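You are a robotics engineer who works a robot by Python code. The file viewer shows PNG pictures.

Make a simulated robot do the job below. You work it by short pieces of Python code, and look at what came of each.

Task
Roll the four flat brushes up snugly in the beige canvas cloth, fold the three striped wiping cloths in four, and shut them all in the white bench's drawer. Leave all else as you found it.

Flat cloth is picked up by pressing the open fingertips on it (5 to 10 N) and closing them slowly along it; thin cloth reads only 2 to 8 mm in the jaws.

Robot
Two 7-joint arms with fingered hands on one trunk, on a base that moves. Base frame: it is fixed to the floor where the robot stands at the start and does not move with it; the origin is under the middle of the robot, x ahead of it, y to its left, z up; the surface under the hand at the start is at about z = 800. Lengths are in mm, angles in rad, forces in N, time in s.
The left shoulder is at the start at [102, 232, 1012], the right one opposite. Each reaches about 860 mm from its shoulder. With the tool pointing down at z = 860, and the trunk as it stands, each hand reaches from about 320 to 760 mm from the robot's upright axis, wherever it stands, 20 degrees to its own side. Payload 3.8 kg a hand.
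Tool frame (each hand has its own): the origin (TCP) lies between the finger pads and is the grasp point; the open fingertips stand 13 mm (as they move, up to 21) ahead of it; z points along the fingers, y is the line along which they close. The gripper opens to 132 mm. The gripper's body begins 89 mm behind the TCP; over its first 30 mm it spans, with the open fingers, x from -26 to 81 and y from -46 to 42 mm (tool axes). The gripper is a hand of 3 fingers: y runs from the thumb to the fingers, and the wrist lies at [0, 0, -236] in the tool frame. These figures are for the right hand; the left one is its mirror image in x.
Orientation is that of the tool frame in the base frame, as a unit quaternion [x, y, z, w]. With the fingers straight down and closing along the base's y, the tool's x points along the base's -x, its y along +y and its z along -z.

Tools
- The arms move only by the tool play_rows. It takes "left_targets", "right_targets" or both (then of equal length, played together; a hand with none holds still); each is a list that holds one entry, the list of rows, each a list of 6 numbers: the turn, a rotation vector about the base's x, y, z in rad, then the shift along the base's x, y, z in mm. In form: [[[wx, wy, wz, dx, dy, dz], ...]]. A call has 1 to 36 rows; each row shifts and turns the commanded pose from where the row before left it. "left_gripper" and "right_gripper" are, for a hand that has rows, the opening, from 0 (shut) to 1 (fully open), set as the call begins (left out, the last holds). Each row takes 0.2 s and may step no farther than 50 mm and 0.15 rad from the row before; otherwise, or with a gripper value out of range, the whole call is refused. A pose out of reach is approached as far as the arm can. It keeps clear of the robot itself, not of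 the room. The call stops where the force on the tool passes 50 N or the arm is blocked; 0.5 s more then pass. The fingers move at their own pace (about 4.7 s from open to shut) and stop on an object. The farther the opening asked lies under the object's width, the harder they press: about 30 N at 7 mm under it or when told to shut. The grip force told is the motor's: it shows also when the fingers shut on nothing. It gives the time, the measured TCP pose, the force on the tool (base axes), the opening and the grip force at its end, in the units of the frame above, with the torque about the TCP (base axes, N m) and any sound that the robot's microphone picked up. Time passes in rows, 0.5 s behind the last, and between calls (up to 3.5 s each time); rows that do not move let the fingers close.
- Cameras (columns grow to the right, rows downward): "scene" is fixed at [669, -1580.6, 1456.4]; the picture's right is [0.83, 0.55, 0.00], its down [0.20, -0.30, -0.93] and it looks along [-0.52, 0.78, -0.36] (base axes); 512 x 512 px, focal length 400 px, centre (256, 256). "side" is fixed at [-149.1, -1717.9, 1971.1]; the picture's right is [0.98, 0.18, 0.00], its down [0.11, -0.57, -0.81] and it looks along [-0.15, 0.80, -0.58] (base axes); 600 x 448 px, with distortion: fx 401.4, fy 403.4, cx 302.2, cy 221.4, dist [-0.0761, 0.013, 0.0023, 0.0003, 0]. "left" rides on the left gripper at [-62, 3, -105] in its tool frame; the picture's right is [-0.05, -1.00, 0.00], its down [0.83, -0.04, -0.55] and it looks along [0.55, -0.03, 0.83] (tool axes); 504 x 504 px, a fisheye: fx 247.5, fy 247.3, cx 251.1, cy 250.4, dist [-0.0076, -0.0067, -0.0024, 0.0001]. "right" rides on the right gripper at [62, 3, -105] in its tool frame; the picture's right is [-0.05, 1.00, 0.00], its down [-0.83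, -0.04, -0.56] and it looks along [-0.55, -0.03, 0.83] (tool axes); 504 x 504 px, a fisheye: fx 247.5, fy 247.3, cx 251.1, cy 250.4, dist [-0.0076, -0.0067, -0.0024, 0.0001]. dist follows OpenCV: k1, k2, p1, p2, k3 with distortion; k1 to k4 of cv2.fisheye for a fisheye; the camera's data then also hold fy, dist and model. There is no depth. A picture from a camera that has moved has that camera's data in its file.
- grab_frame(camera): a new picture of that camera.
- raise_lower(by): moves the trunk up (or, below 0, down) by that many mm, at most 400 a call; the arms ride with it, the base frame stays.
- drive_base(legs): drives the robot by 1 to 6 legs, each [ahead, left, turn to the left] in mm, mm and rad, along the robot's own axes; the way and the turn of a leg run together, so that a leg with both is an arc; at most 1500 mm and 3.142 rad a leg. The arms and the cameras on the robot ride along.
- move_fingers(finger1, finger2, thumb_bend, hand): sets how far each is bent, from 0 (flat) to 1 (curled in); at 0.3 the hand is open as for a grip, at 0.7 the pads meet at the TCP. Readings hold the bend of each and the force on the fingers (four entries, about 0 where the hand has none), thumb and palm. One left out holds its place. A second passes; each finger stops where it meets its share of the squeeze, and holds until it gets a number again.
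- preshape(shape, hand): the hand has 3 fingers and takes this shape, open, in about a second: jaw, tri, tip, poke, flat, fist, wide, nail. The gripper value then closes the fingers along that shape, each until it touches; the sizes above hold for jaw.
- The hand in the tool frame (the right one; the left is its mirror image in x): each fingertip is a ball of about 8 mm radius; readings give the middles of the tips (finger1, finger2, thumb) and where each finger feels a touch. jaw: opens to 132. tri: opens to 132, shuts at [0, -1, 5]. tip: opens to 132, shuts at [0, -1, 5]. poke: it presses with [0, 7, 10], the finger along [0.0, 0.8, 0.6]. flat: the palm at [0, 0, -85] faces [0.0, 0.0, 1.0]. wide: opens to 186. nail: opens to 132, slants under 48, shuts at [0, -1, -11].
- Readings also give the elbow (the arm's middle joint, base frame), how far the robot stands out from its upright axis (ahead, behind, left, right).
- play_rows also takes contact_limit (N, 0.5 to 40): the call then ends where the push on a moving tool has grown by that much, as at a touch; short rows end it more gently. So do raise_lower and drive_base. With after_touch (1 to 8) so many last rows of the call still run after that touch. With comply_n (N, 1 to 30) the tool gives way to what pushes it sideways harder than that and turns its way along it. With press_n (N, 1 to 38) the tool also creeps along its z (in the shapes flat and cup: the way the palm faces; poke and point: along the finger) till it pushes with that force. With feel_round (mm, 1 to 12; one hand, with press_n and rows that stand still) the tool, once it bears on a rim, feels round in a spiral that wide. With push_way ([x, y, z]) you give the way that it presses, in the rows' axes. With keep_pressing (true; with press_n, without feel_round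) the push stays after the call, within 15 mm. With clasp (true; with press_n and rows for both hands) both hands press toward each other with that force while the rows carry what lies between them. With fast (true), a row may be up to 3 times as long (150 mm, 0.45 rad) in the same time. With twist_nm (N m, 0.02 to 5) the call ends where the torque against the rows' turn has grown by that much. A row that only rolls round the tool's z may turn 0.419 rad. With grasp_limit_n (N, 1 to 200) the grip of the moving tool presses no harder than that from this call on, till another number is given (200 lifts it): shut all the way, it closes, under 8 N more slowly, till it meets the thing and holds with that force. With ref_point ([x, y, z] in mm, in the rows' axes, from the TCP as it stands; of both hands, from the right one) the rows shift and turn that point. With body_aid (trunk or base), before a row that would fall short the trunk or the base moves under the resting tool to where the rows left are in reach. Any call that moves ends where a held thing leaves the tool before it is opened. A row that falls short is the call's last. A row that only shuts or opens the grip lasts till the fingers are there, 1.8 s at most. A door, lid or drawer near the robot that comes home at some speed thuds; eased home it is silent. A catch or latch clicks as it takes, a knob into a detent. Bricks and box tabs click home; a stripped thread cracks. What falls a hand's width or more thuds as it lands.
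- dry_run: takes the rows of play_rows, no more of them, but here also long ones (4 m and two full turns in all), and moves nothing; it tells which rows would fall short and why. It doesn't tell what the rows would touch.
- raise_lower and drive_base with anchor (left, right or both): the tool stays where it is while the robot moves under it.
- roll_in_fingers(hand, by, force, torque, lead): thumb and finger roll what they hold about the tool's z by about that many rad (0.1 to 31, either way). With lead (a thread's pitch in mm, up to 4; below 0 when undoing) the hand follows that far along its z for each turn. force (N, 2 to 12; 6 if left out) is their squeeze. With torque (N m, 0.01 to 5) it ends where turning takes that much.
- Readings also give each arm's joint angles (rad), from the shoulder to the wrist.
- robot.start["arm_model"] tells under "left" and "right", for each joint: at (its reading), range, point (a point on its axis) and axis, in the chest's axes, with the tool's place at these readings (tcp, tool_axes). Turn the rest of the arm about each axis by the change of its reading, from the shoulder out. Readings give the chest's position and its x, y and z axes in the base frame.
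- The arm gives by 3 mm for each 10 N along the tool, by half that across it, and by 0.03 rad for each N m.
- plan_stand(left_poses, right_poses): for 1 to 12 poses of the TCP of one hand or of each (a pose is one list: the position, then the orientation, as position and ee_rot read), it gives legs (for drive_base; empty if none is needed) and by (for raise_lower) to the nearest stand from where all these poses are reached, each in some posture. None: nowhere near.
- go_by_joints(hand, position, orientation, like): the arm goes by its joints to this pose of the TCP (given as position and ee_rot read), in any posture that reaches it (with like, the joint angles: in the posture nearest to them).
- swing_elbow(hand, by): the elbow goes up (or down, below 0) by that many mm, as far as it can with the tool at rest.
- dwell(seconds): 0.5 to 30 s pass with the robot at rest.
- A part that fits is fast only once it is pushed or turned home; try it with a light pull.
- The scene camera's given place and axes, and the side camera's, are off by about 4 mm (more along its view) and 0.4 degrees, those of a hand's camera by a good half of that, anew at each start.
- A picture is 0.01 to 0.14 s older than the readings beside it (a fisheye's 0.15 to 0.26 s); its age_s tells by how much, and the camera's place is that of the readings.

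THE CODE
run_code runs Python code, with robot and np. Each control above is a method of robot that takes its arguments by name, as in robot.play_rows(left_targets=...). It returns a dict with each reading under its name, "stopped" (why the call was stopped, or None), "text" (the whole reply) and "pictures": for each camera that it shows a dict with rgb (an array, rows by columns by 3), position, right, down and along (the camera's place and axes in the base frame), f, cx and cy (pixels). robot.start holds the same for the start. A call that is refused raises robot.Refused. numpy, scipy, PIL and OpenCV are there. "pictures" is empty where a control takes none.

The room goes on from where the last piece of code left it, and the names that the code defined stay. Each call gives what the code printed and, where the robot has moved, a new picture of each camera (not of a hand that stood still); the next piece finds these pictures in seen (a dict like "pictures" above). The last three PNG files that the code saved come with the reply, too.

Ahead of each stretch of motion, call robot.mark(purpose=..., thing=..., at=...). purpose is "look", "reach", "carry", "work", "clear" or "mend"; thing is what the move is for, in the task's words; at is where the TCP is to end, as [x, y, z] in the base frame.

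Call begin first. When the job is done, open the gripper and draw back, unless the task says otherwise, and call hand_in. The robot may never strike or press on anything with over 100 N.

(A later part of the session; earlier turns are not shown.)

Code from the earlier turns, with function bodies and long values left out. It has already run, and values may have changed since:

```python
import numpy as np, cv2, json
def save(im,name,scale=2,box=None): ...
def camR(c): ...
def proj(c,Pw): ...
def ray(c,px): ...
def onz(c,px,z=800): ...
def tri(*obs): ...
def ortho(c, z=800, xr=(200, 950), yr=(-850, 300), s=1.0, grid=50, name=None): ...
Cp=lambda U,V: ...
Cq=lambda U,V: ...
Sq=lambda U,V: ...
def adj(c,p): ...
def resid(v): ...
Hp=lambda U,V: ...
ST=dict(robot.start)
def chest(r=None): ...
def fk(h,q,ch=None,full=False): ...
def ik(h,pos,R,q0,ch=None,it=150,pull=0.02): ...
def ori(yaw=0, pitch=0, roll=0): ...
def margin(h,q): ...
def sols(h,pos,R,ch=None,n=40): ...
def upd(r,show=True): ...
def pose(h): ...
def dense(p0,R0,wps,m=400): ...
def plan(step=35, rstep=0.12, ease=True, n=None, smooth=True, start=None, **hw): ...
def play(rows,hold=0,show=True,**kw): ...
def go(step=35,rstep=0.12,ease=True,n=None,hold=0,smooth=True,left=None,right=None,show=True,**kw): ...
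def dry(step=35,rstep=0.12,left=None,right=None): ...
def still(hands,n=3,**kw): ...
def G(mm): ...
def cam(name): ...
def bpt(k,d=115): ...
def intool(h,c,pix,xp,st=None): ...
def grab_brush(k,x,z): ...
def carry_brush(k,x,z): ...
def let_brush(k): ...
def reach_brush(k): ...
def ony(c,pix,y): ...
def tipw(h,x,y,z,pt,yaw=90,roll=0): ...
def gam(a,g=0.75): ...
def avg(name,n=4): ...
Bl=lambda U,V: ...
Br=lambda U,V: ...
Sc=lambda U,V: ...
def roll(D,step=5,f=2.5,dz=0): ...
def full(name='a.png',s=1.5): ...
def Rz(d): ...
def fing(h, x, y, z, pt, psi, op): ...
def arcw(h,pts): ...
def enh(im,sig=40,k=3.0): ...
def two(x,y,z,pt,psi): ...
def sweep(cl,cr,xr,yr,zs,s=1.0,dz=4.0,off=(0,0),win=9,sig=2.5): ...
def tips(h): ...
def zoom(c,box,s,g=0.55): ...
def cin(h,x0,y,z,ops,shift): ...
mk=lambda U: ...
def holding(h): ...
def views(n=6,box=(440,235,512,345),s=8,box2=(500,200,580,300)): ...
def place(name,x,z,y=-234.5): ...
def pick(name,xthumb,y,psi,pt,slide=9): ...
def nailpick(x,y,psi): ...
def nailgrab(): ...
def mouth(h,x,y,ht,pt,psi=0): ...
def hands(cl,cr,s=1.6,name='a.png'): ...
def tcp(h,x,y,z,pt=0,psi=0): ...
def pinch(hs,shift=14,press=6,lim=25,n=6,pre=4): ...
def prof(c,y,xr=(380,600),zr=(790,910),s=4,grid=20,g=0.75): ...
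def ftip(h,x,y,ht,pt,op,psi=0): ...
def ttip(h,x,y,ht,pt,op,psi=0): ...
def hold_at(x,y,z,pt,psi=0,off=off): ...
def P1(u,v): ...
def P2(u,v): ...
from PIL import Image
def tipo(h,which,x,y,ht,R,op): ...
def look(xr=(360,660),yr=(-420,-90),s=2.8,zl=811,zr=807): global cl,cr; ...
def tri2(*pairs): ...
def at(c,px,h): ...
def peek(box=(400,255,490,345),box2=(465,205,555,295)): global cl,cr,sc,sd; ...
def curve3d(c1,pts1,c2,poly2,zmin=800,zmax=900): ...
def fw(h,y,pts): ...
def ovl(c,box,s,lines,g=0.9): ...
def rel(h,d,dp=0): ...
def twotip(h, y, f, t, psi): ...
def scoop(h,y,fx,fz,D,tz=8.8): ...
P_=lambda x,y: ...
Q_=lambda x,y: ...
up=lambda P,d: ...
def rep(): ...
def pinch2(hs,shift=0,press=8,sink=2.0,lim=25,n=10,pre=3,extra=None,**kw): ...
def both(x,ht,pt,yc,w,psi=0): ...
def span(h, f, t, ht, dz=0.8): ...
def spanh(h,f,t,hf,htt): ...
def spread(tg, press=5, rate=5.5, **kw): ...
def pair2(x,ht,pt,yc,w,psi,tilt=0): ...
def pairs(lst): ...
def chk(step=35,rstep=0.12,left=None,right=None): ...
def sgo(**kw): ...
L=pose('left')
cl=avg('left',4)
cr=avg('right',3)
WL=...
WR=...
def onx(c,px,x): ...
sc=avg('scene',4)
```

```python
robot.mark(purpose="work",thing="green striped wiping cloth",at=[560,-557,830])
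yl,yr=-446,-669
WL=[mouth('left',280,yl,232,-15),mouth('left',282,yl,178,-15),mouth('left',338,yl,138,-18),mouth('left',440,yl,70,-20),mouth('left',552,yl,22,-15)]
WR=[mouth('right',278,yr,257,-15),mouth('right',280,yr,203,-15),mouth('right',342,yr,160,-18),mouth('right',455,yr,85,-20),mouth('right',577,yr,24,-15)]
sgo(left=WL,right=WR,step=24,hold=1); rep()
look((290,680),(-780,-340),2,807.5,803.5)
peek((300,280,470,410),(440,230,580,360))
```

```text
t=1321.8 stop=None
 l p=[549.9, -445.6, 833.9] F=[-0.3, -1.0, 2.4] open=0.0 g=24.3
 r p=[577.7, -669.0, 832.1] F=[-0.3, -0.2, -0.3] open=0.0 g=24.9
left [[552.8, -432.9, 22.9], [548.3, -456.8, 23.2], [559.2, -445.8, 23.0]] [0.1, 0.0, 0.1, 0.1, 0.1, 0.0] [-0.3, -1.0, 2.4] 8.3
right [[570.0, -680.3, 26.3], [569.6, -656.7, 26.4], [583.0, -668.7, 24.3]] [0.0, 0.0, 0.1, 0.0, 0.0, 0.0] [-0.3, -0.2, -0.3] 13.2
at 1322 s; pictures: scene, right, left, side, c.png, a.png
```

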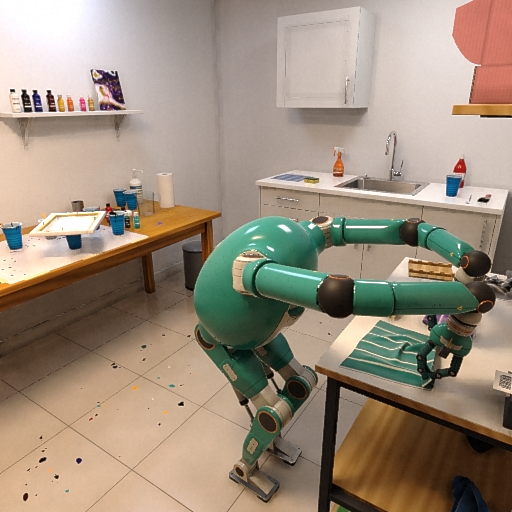

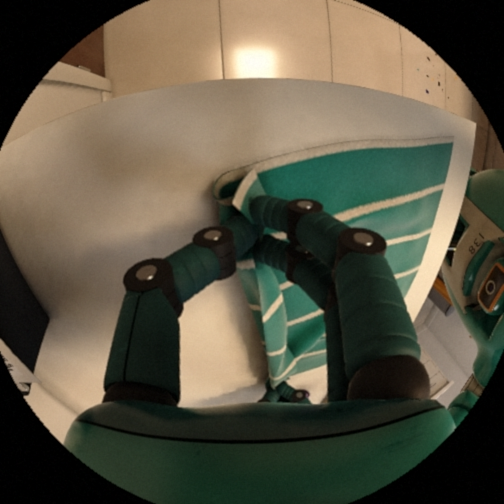

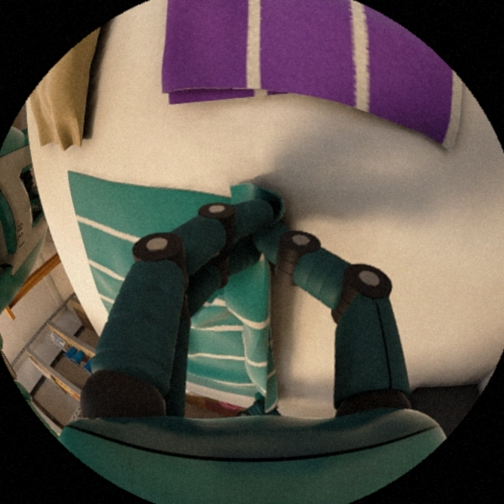

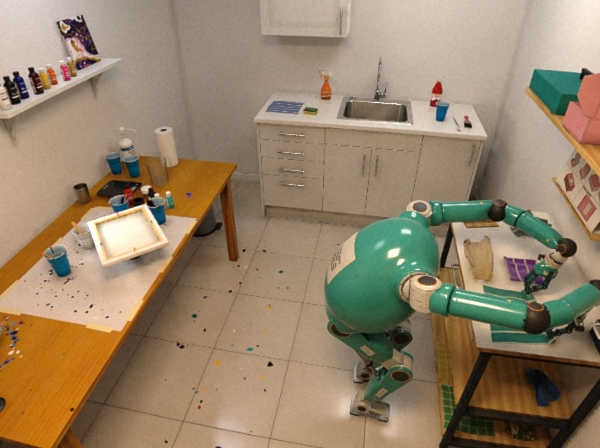

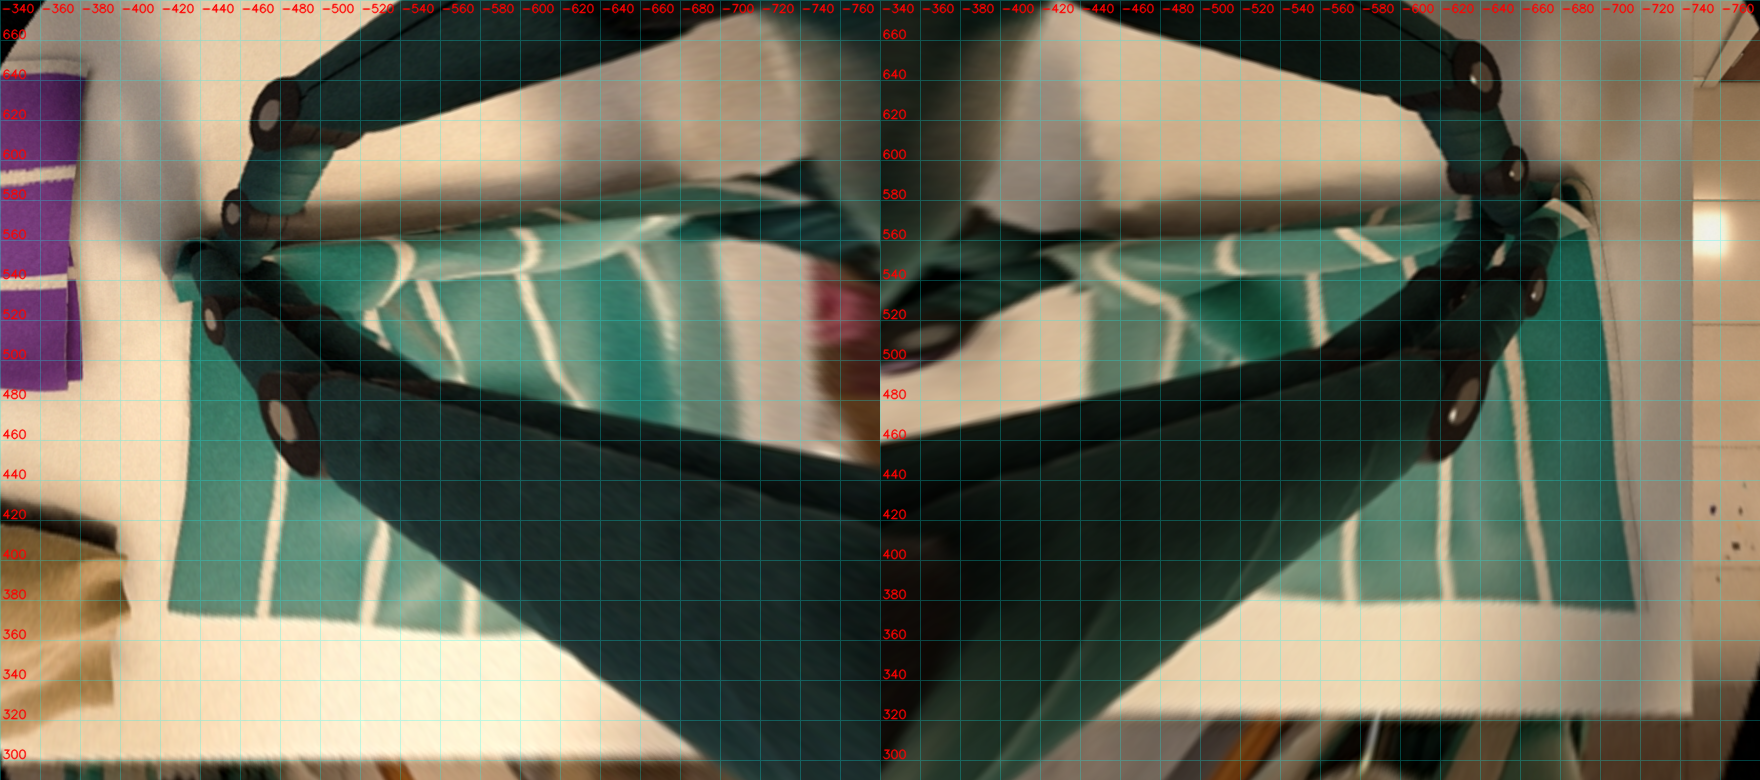

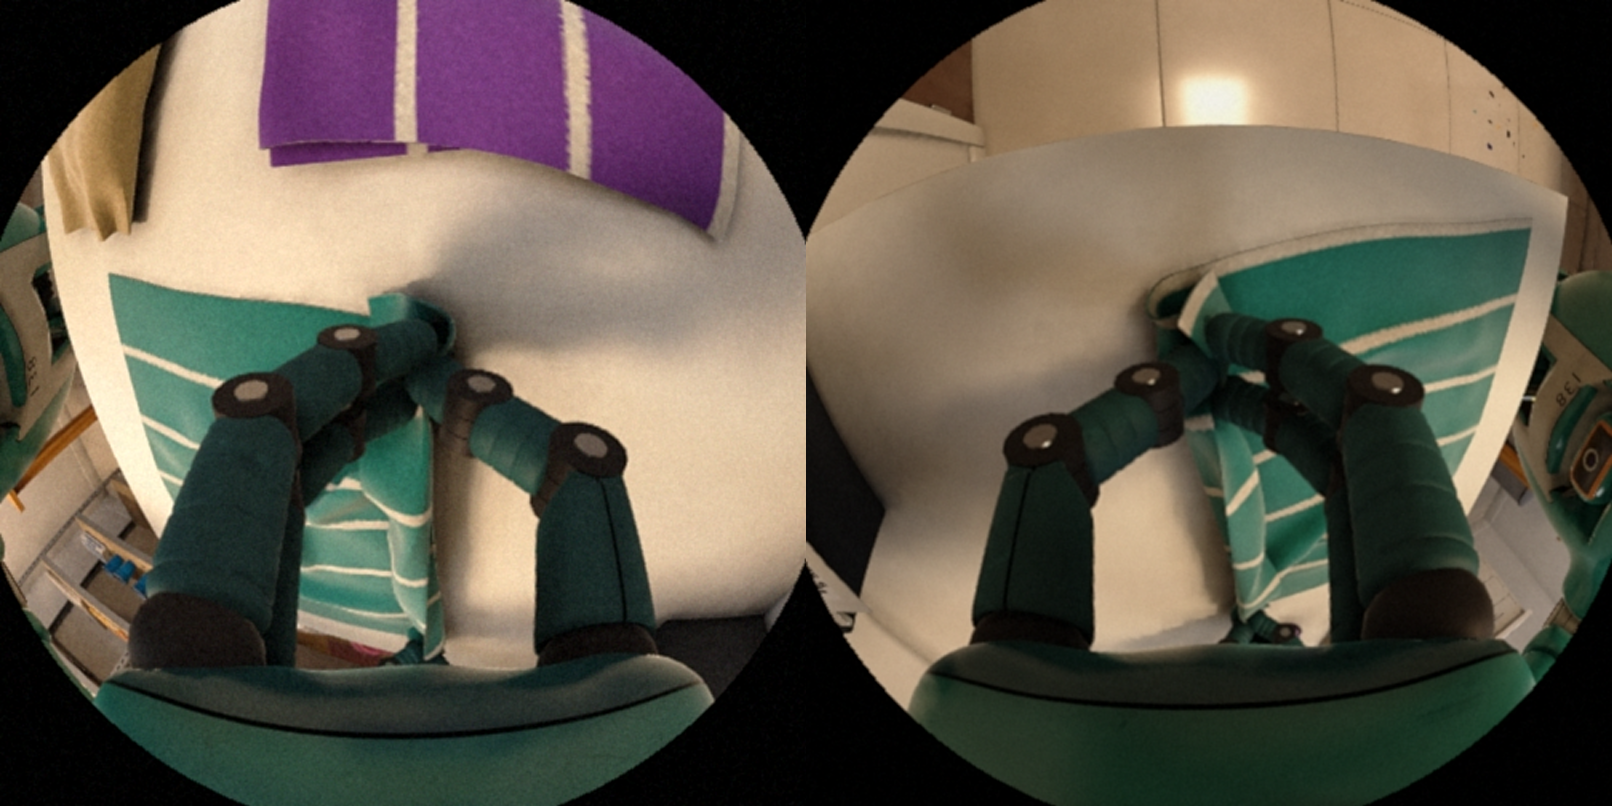

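```python
robot.mark(purpose="work",thing="green striped wiping cloth",at=[625,-557,835])
sgo(left=[mouth('left',568,yl+2,22,-8),mouth('left',580,yl+4,21,-3)],right=[mouth('right',590,yr-2,24,-8),mouth('right',600,yr-5,23,-3)],n=7,ease=False,left_gripper=G(36),right_gripper=G(36),show=False); print(ST['stopped']); rep()
sgo(left=[mouth('left',622,yl+8,20,0),mouth('left',642,yl+8,40,0),mouth('left',610,yl-4,78,0),mouth('left',528,-458,78,0)],
    right=[mouth('right',632,yr-10,22,0),mouth('right',648,yr-12,42,0),mouth('right',610,yr-14,78,0),mouth('right',512,-684,78,0,4)],step=22,hold=1)
look((330,720),(-780,-340),2,807.5,803.5)
```

```text
None
left [[553.9, -431.4, 22.2], [553.7, -454.8, 22.2], [606.9, -442.7, 20.0]] [0.0, 0.1, 0.0, 0.1, 0.0, 0.0] [0.0, 0.9, 0.2] 53.1
right [[574.0, -685.9, 24.0], [574.1, -662.8, 24.8], [627.8, -674.7, 22.5]] [0.0, 0.1, 0.0, 0.0, 0.0, 0.0] [0.0, -0.9, 0.0] 53.8
t=1327.0 stop=None
 l p=[525.1, -456.7, 890.3] F=[-0.2, 0.3, 0.1] open=35.4 g=0.0
 r p=[512.1, -683.0, 885.9] F=[-0.1, -0.9, 0.1] open=36.0 g=0.1
at 1327 s; pictures: scene, right, left, side, a.png, c.png
```

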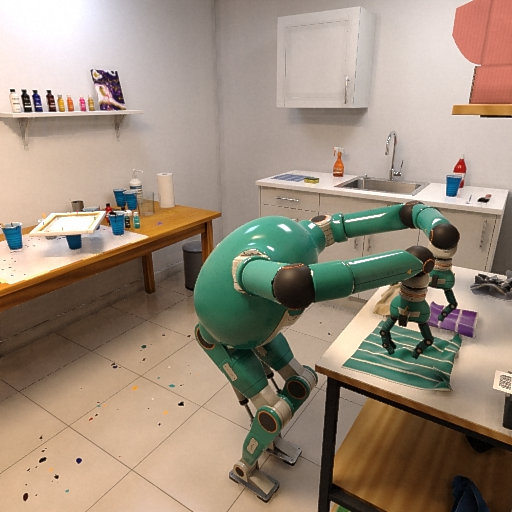

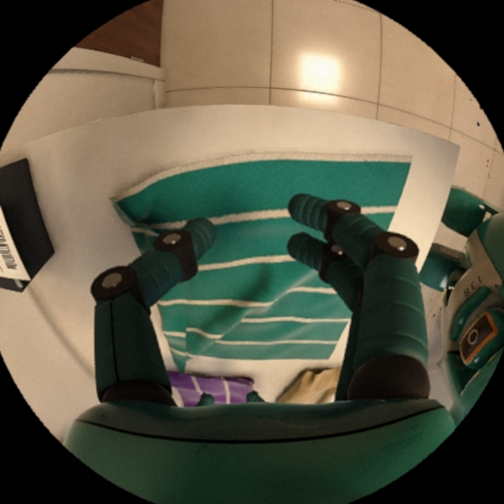

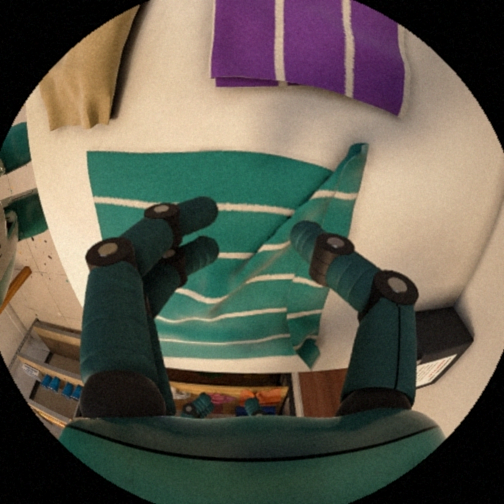

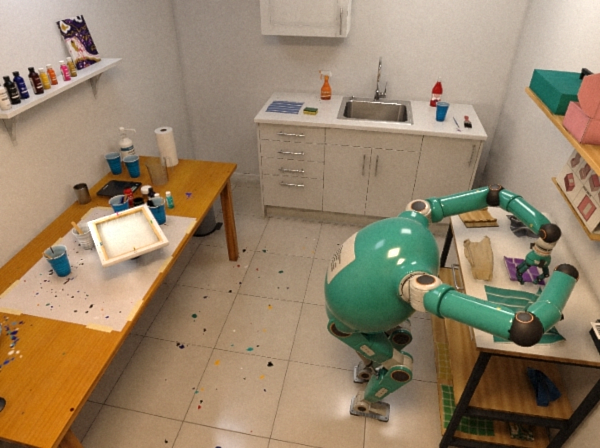

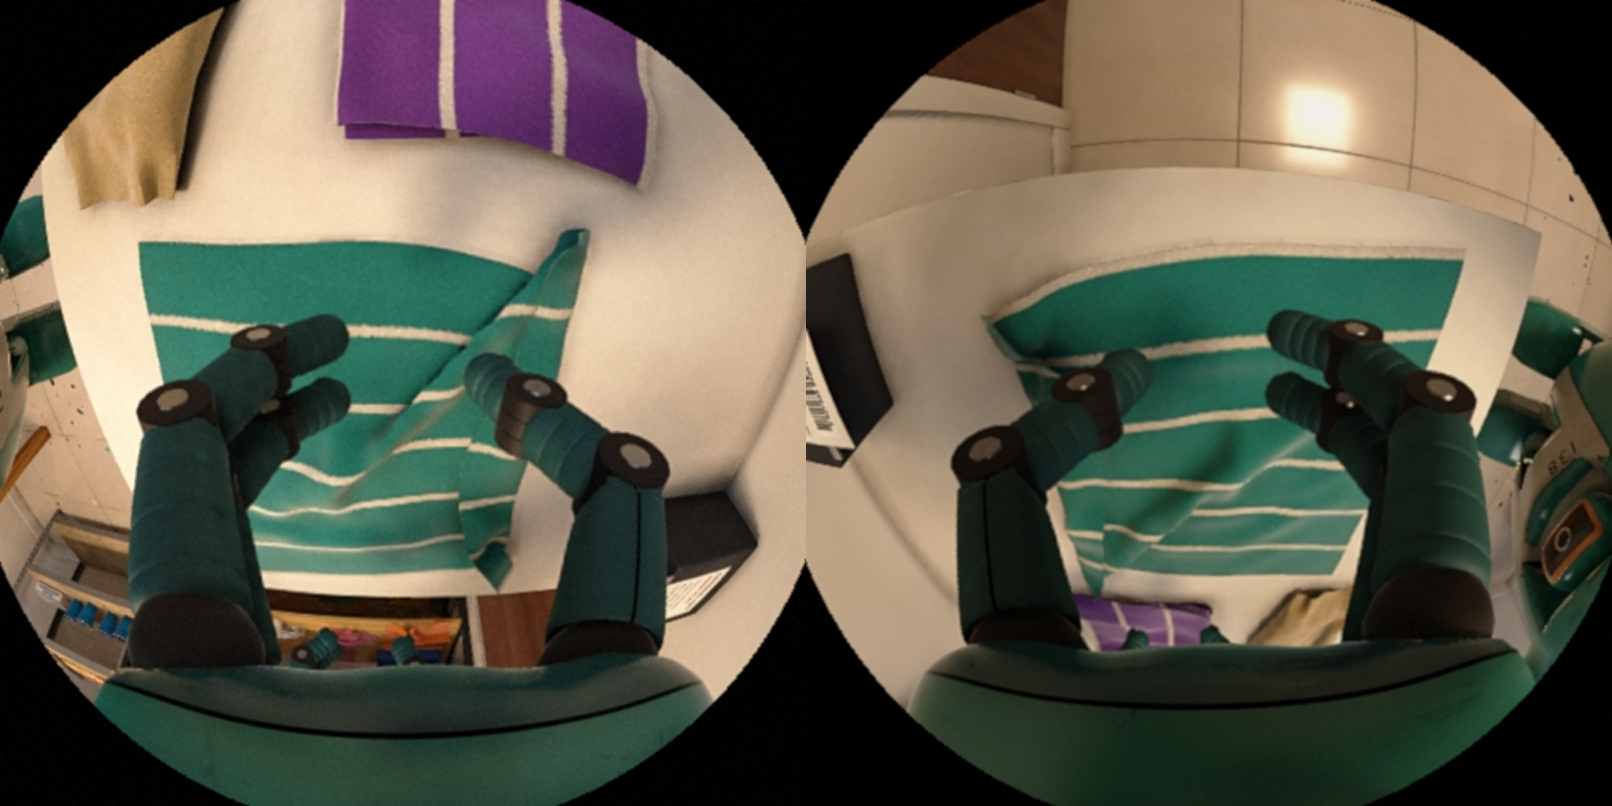

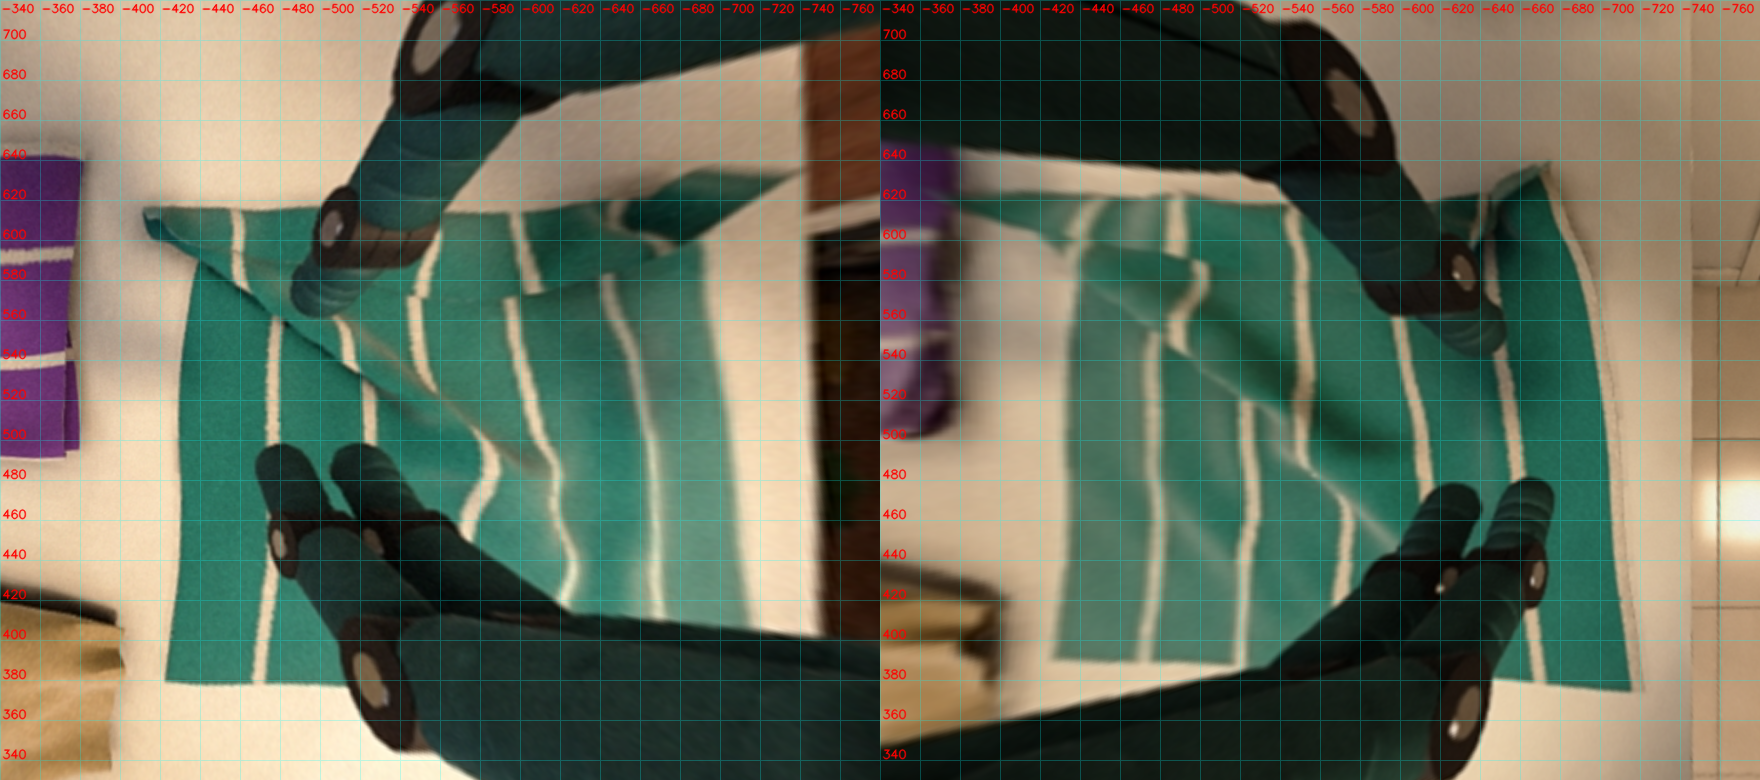

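```python
robot.mark(purpose="reach",thing="green striped wiping cloth",at=[524,-569,815])
sgo(left=[mouth('left',532,-455,10.5,0,0)],right=[mouth('right',517,-682,10.5,0.6,4)],step=20,show=False); rep()
robot.mark(purpose="work",thing="green striped wiping cloth",at=[520,-569,865])
pinch2(['left','right'],shift=0,pre=4)
if min(holding('left'),holding('right'))>6:
    L=pose('left');R_=pose('right')
    go(left=[(L[0]+[-3,6,55],L[1])],right=[(R_[0]+[0,-8,55],R_[1])],step=14)
rep()
look((330,720),(-780,-340),2,807.5,803.5)
```

```text
left [[506.6, -443.6, 11.5], [506.2, -467.0, 11.3], [559.5, -455.2, 11.9]] [0.0, 0.0, 0.0, 0.0, 0.1, 0.0] [-0.1, 0.0, 0.0] 53.1
right [[491.2, -696.8, 9.9], [489.6, -673.7, 10.5], [544.1, -681.8, 11.3]] [0.0, 0.0, 0.1, 0.0, 0.0, 0.0] [-0.2, -0.8, -0.1] 53.8
left pressed [[506.4, -444.1, 9.9], [506.0, -467.5, 9.7], [559.3, -455.7, 10.4]] [-0.4, 1.3, 9.1]
right pressed [[491.2, -696.4, 8.1], [489.7, -673.3, 8.8], [544.1, -681.4, 9.9]] [0.0, -2.3, 8.2]
left holding 11.9 open 0.0 F [-1.8, 0.1, 9.3] [[-12.0, 2.6, 4.5], [12.1, 1.0, 4.5], [0.1, -10.1, 4.4]]
right holding 11.8 open 0.0 F [0.8, -2.0, 11.0] [[11.7, 6.1, 3.9], [-11.9, 5.8, 5.2], [-0.2, -5.8, 2.7]]
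t=1336.8 stop=None
 l p=[526.5, -449.3, 870.2] F=[-0.4, -0.8, 0.3] open=0.0 g=25.1
 r p=[516.9, -690.1, 865.6] F=[-0.1, 0.1, -0.2] open=0.0 g=25.1
left [[526.9, -437.3, 59.0], [528.5, -461.4, 59.1], [538.7, -449.5, 60.3]] [0.0, 0.0, 0.1, 0.0, 0.0, 0.0] [-0.4, -0.8, 0.3] 11.0
right [[511.6, -702.2, 59.0], [510.4, -678.6, 57.6], [522.7, -689.5, 60.3]] [0.0, 0.0, 0.0, 0.0, 0.0, 0.1] [-0.1, 0.1, -0.2] 11.8
at 1337 s; pictures: scene, right, left, side, a.png, c.png
```

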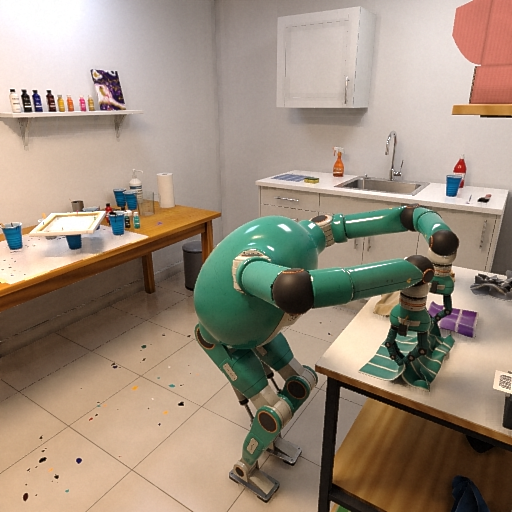

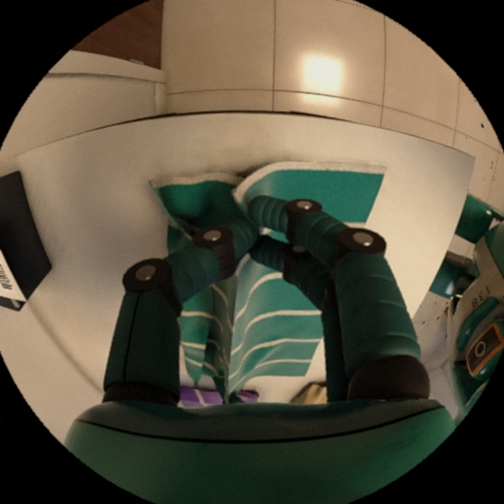

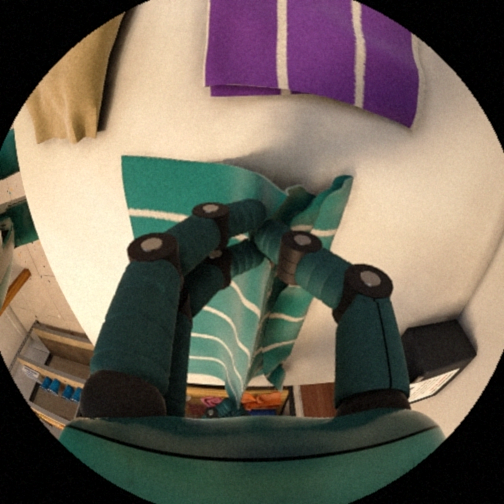

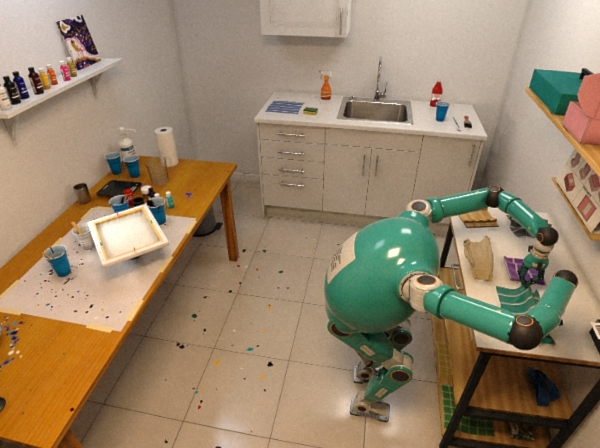

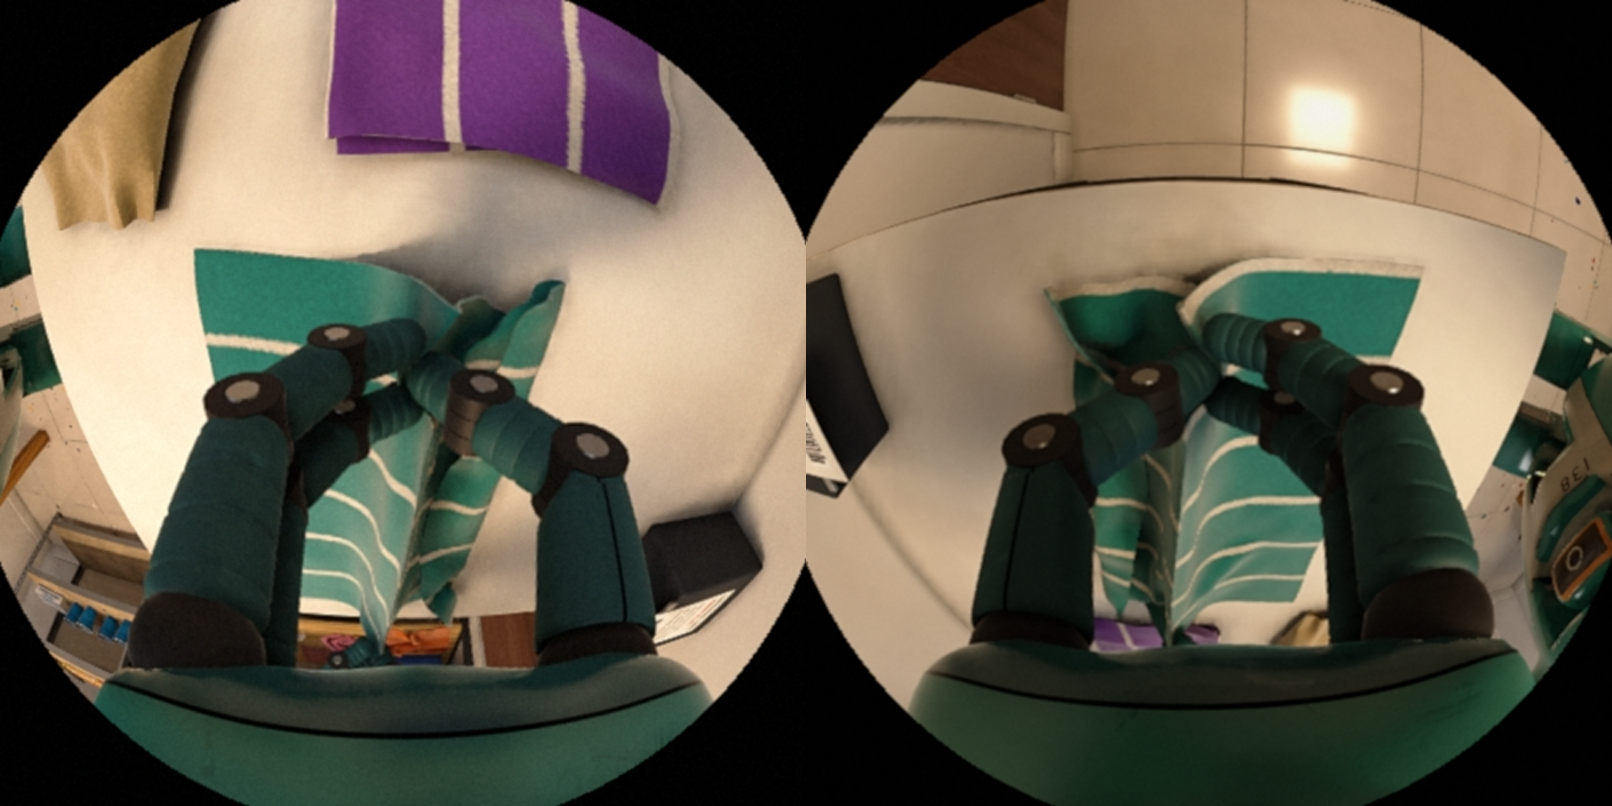

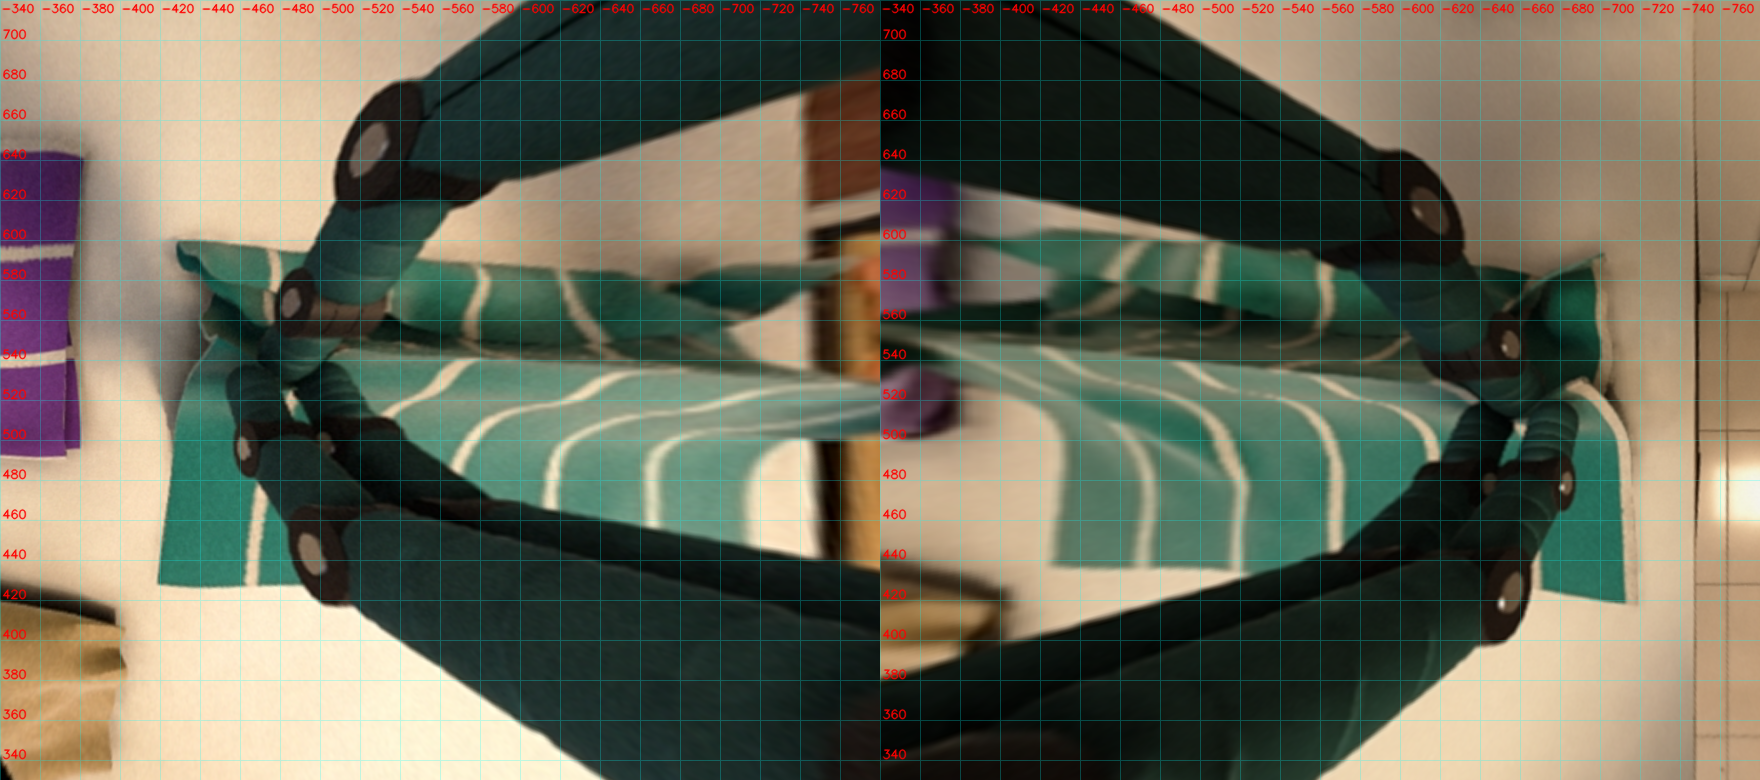

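```python
robot.mark(purpose="work",thing="green striped wiping cloth",at=[290,-570,970])
yc=-570
W1=[(505,145,-2,yc,242,-1),(410,178,-8,yc,242,0),(290,168,-15,yc,242,0)]
sgo(**pairs(W1),step=28,hold=2); rep()
peek((290,240,410,390),(400,200,580,380))
```

```text
t=1340.2 stop=None
 l p=[288.3, -448.6, 979.1] F=[-0.1, -1.7, 0.5] open=0.0 g=25.1
 r p=[291.2, -691.6, 975.3] F=[0.1, 1.0, -0.2] open=0.0 g=25.0
left [[287.6, -436.6, 168.7], [289.1, -460.7, 168.4], [298.9, -449.0, 166.4]] [0.0, 0.1, 0.0, 0.0, 0.1, 0.0] [-0.1, -1.7, 0.5] 10.7
right [[284.4, -703.3, 170.4], [284.2, -679.7, 169.0], [296.1, -691.4, 168.5]] [0.1, 0.0, 0.0, 0.0, 0.0, 0.0] [0.1, 1.0, -0.2] 11.8
at 1341 s; pictures: scene, right, left, side, a.png, b.png
```

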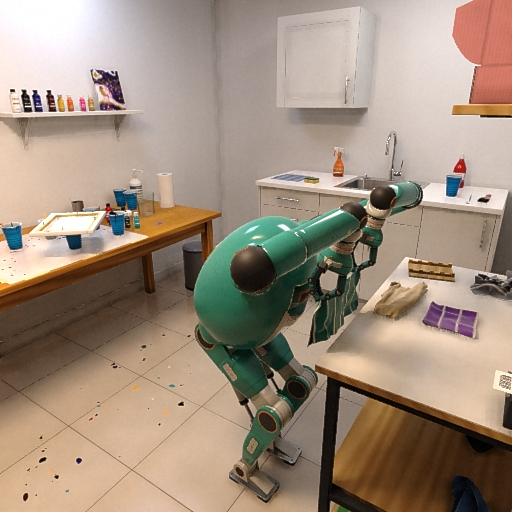

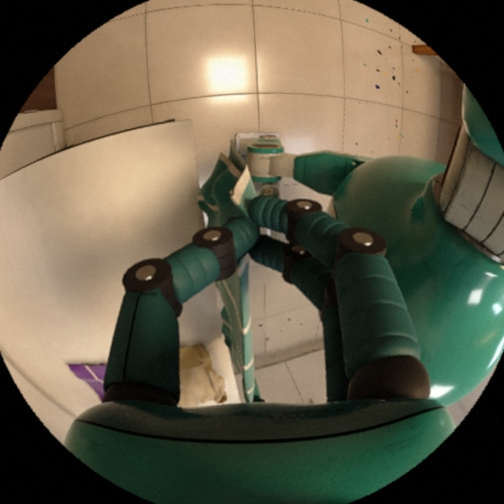

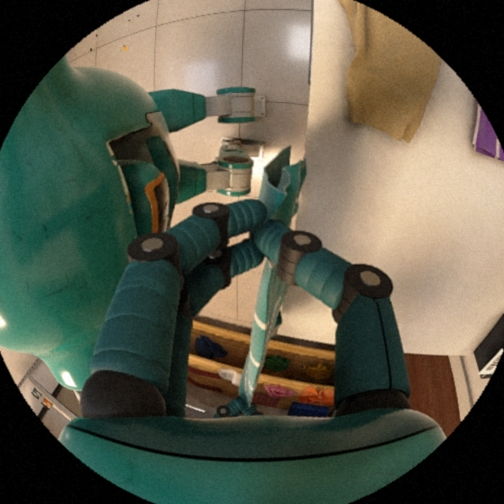

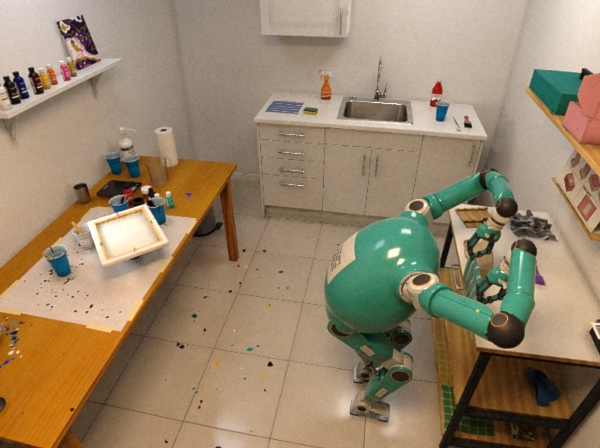

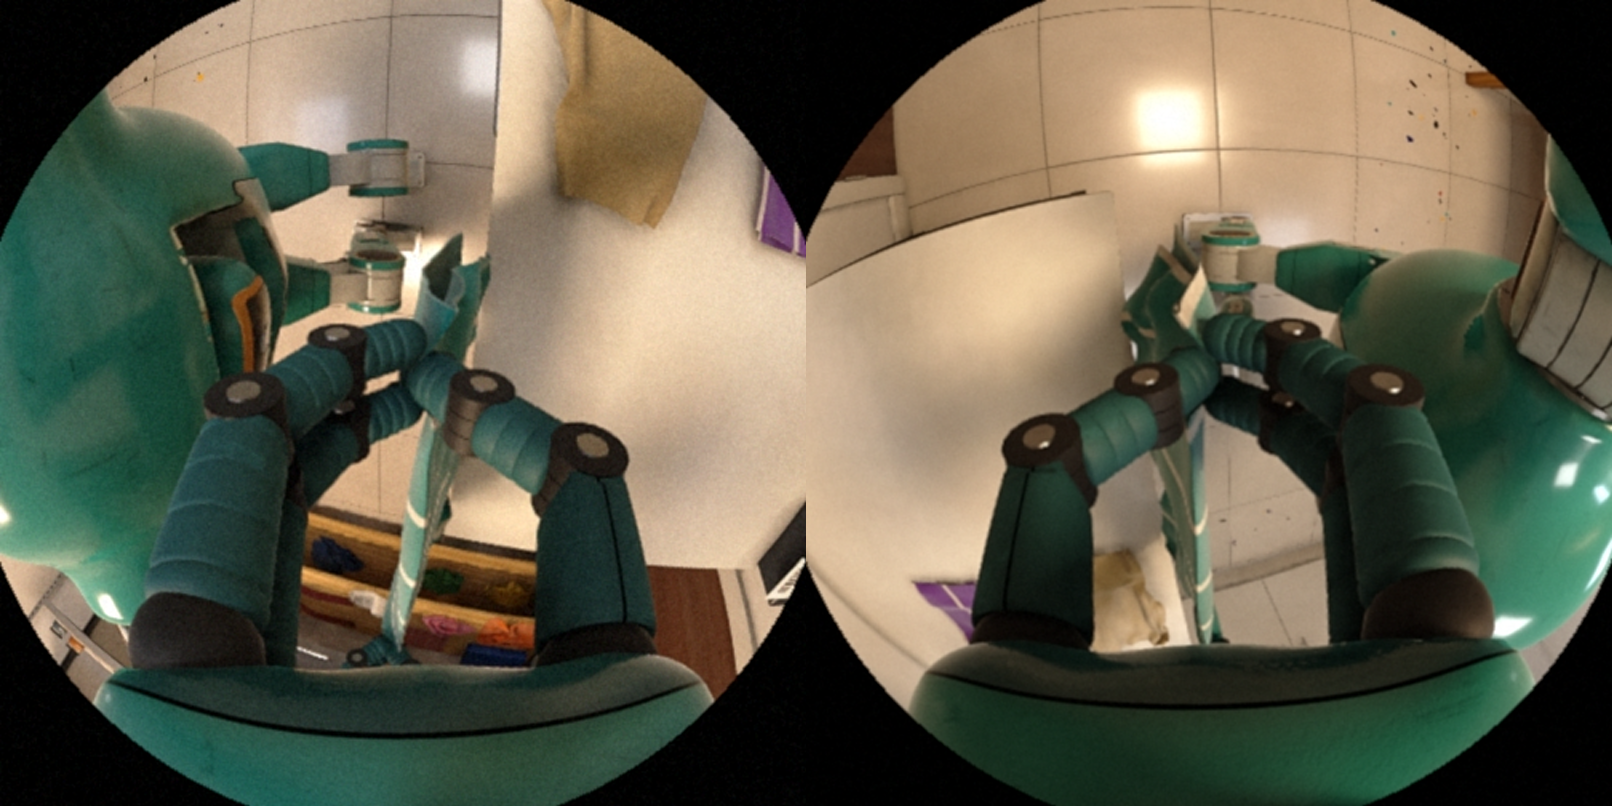

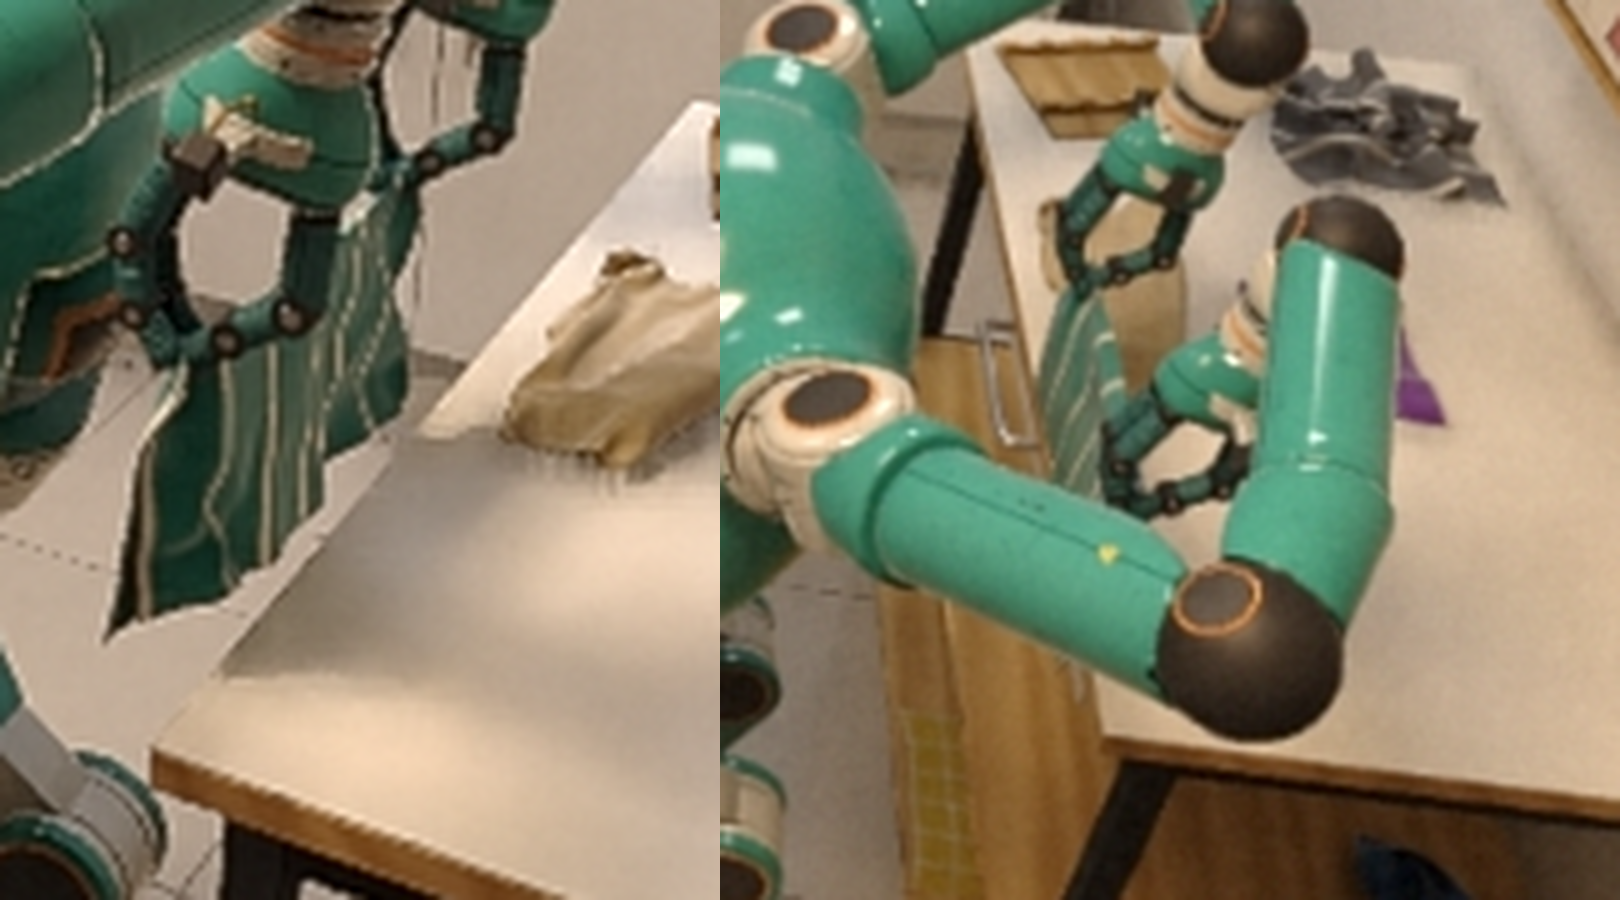

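```python
robot.mark(purpose="work",thing="green striped wiping cloth",at=[495,-570,825])
W2=[(275,145,-15,yc,242),(280,106,-17,yc,242),(342,66,-20,yc,242),(430,35,-24,yc,242),(495,19,-25,yc,242)]
sgo(**pairs(W2),step=22,hold=1); rep()
look((290,620),(-780,-340),2,808.5,804.5)
```

```text
t=1344.9 stop=None
 l p=[493.5, -449.3, 830.0] F=[-0.7, -1.1, 0.7] open=0.0 g=25.1
 r p=[497.0, -690.6, 826.2] F=[0.0, 0.1, 0.2] open=0.0 g=24.5
left [[492.2, -437.3, 20.3], [493.7, -461.4, 19.8], [503.3, -450.1, 17.0]] [0.1, 0.1, 0.1, 0.0, 0.1, 0.1] [-0.7, -1.1, 0.7] 10.7
right [[489.8, -702.3, 22.5], [489.5, -678.7, 21.3], [501.1, -690.4, 18.6]] [0.1, 0.0, 0.0, 0.1, 0.0, 0.0] [0.0, 0.1, 0.2] 11.8
at 1345 s; pictures: scene, right, left, side, a.png, c.png
```

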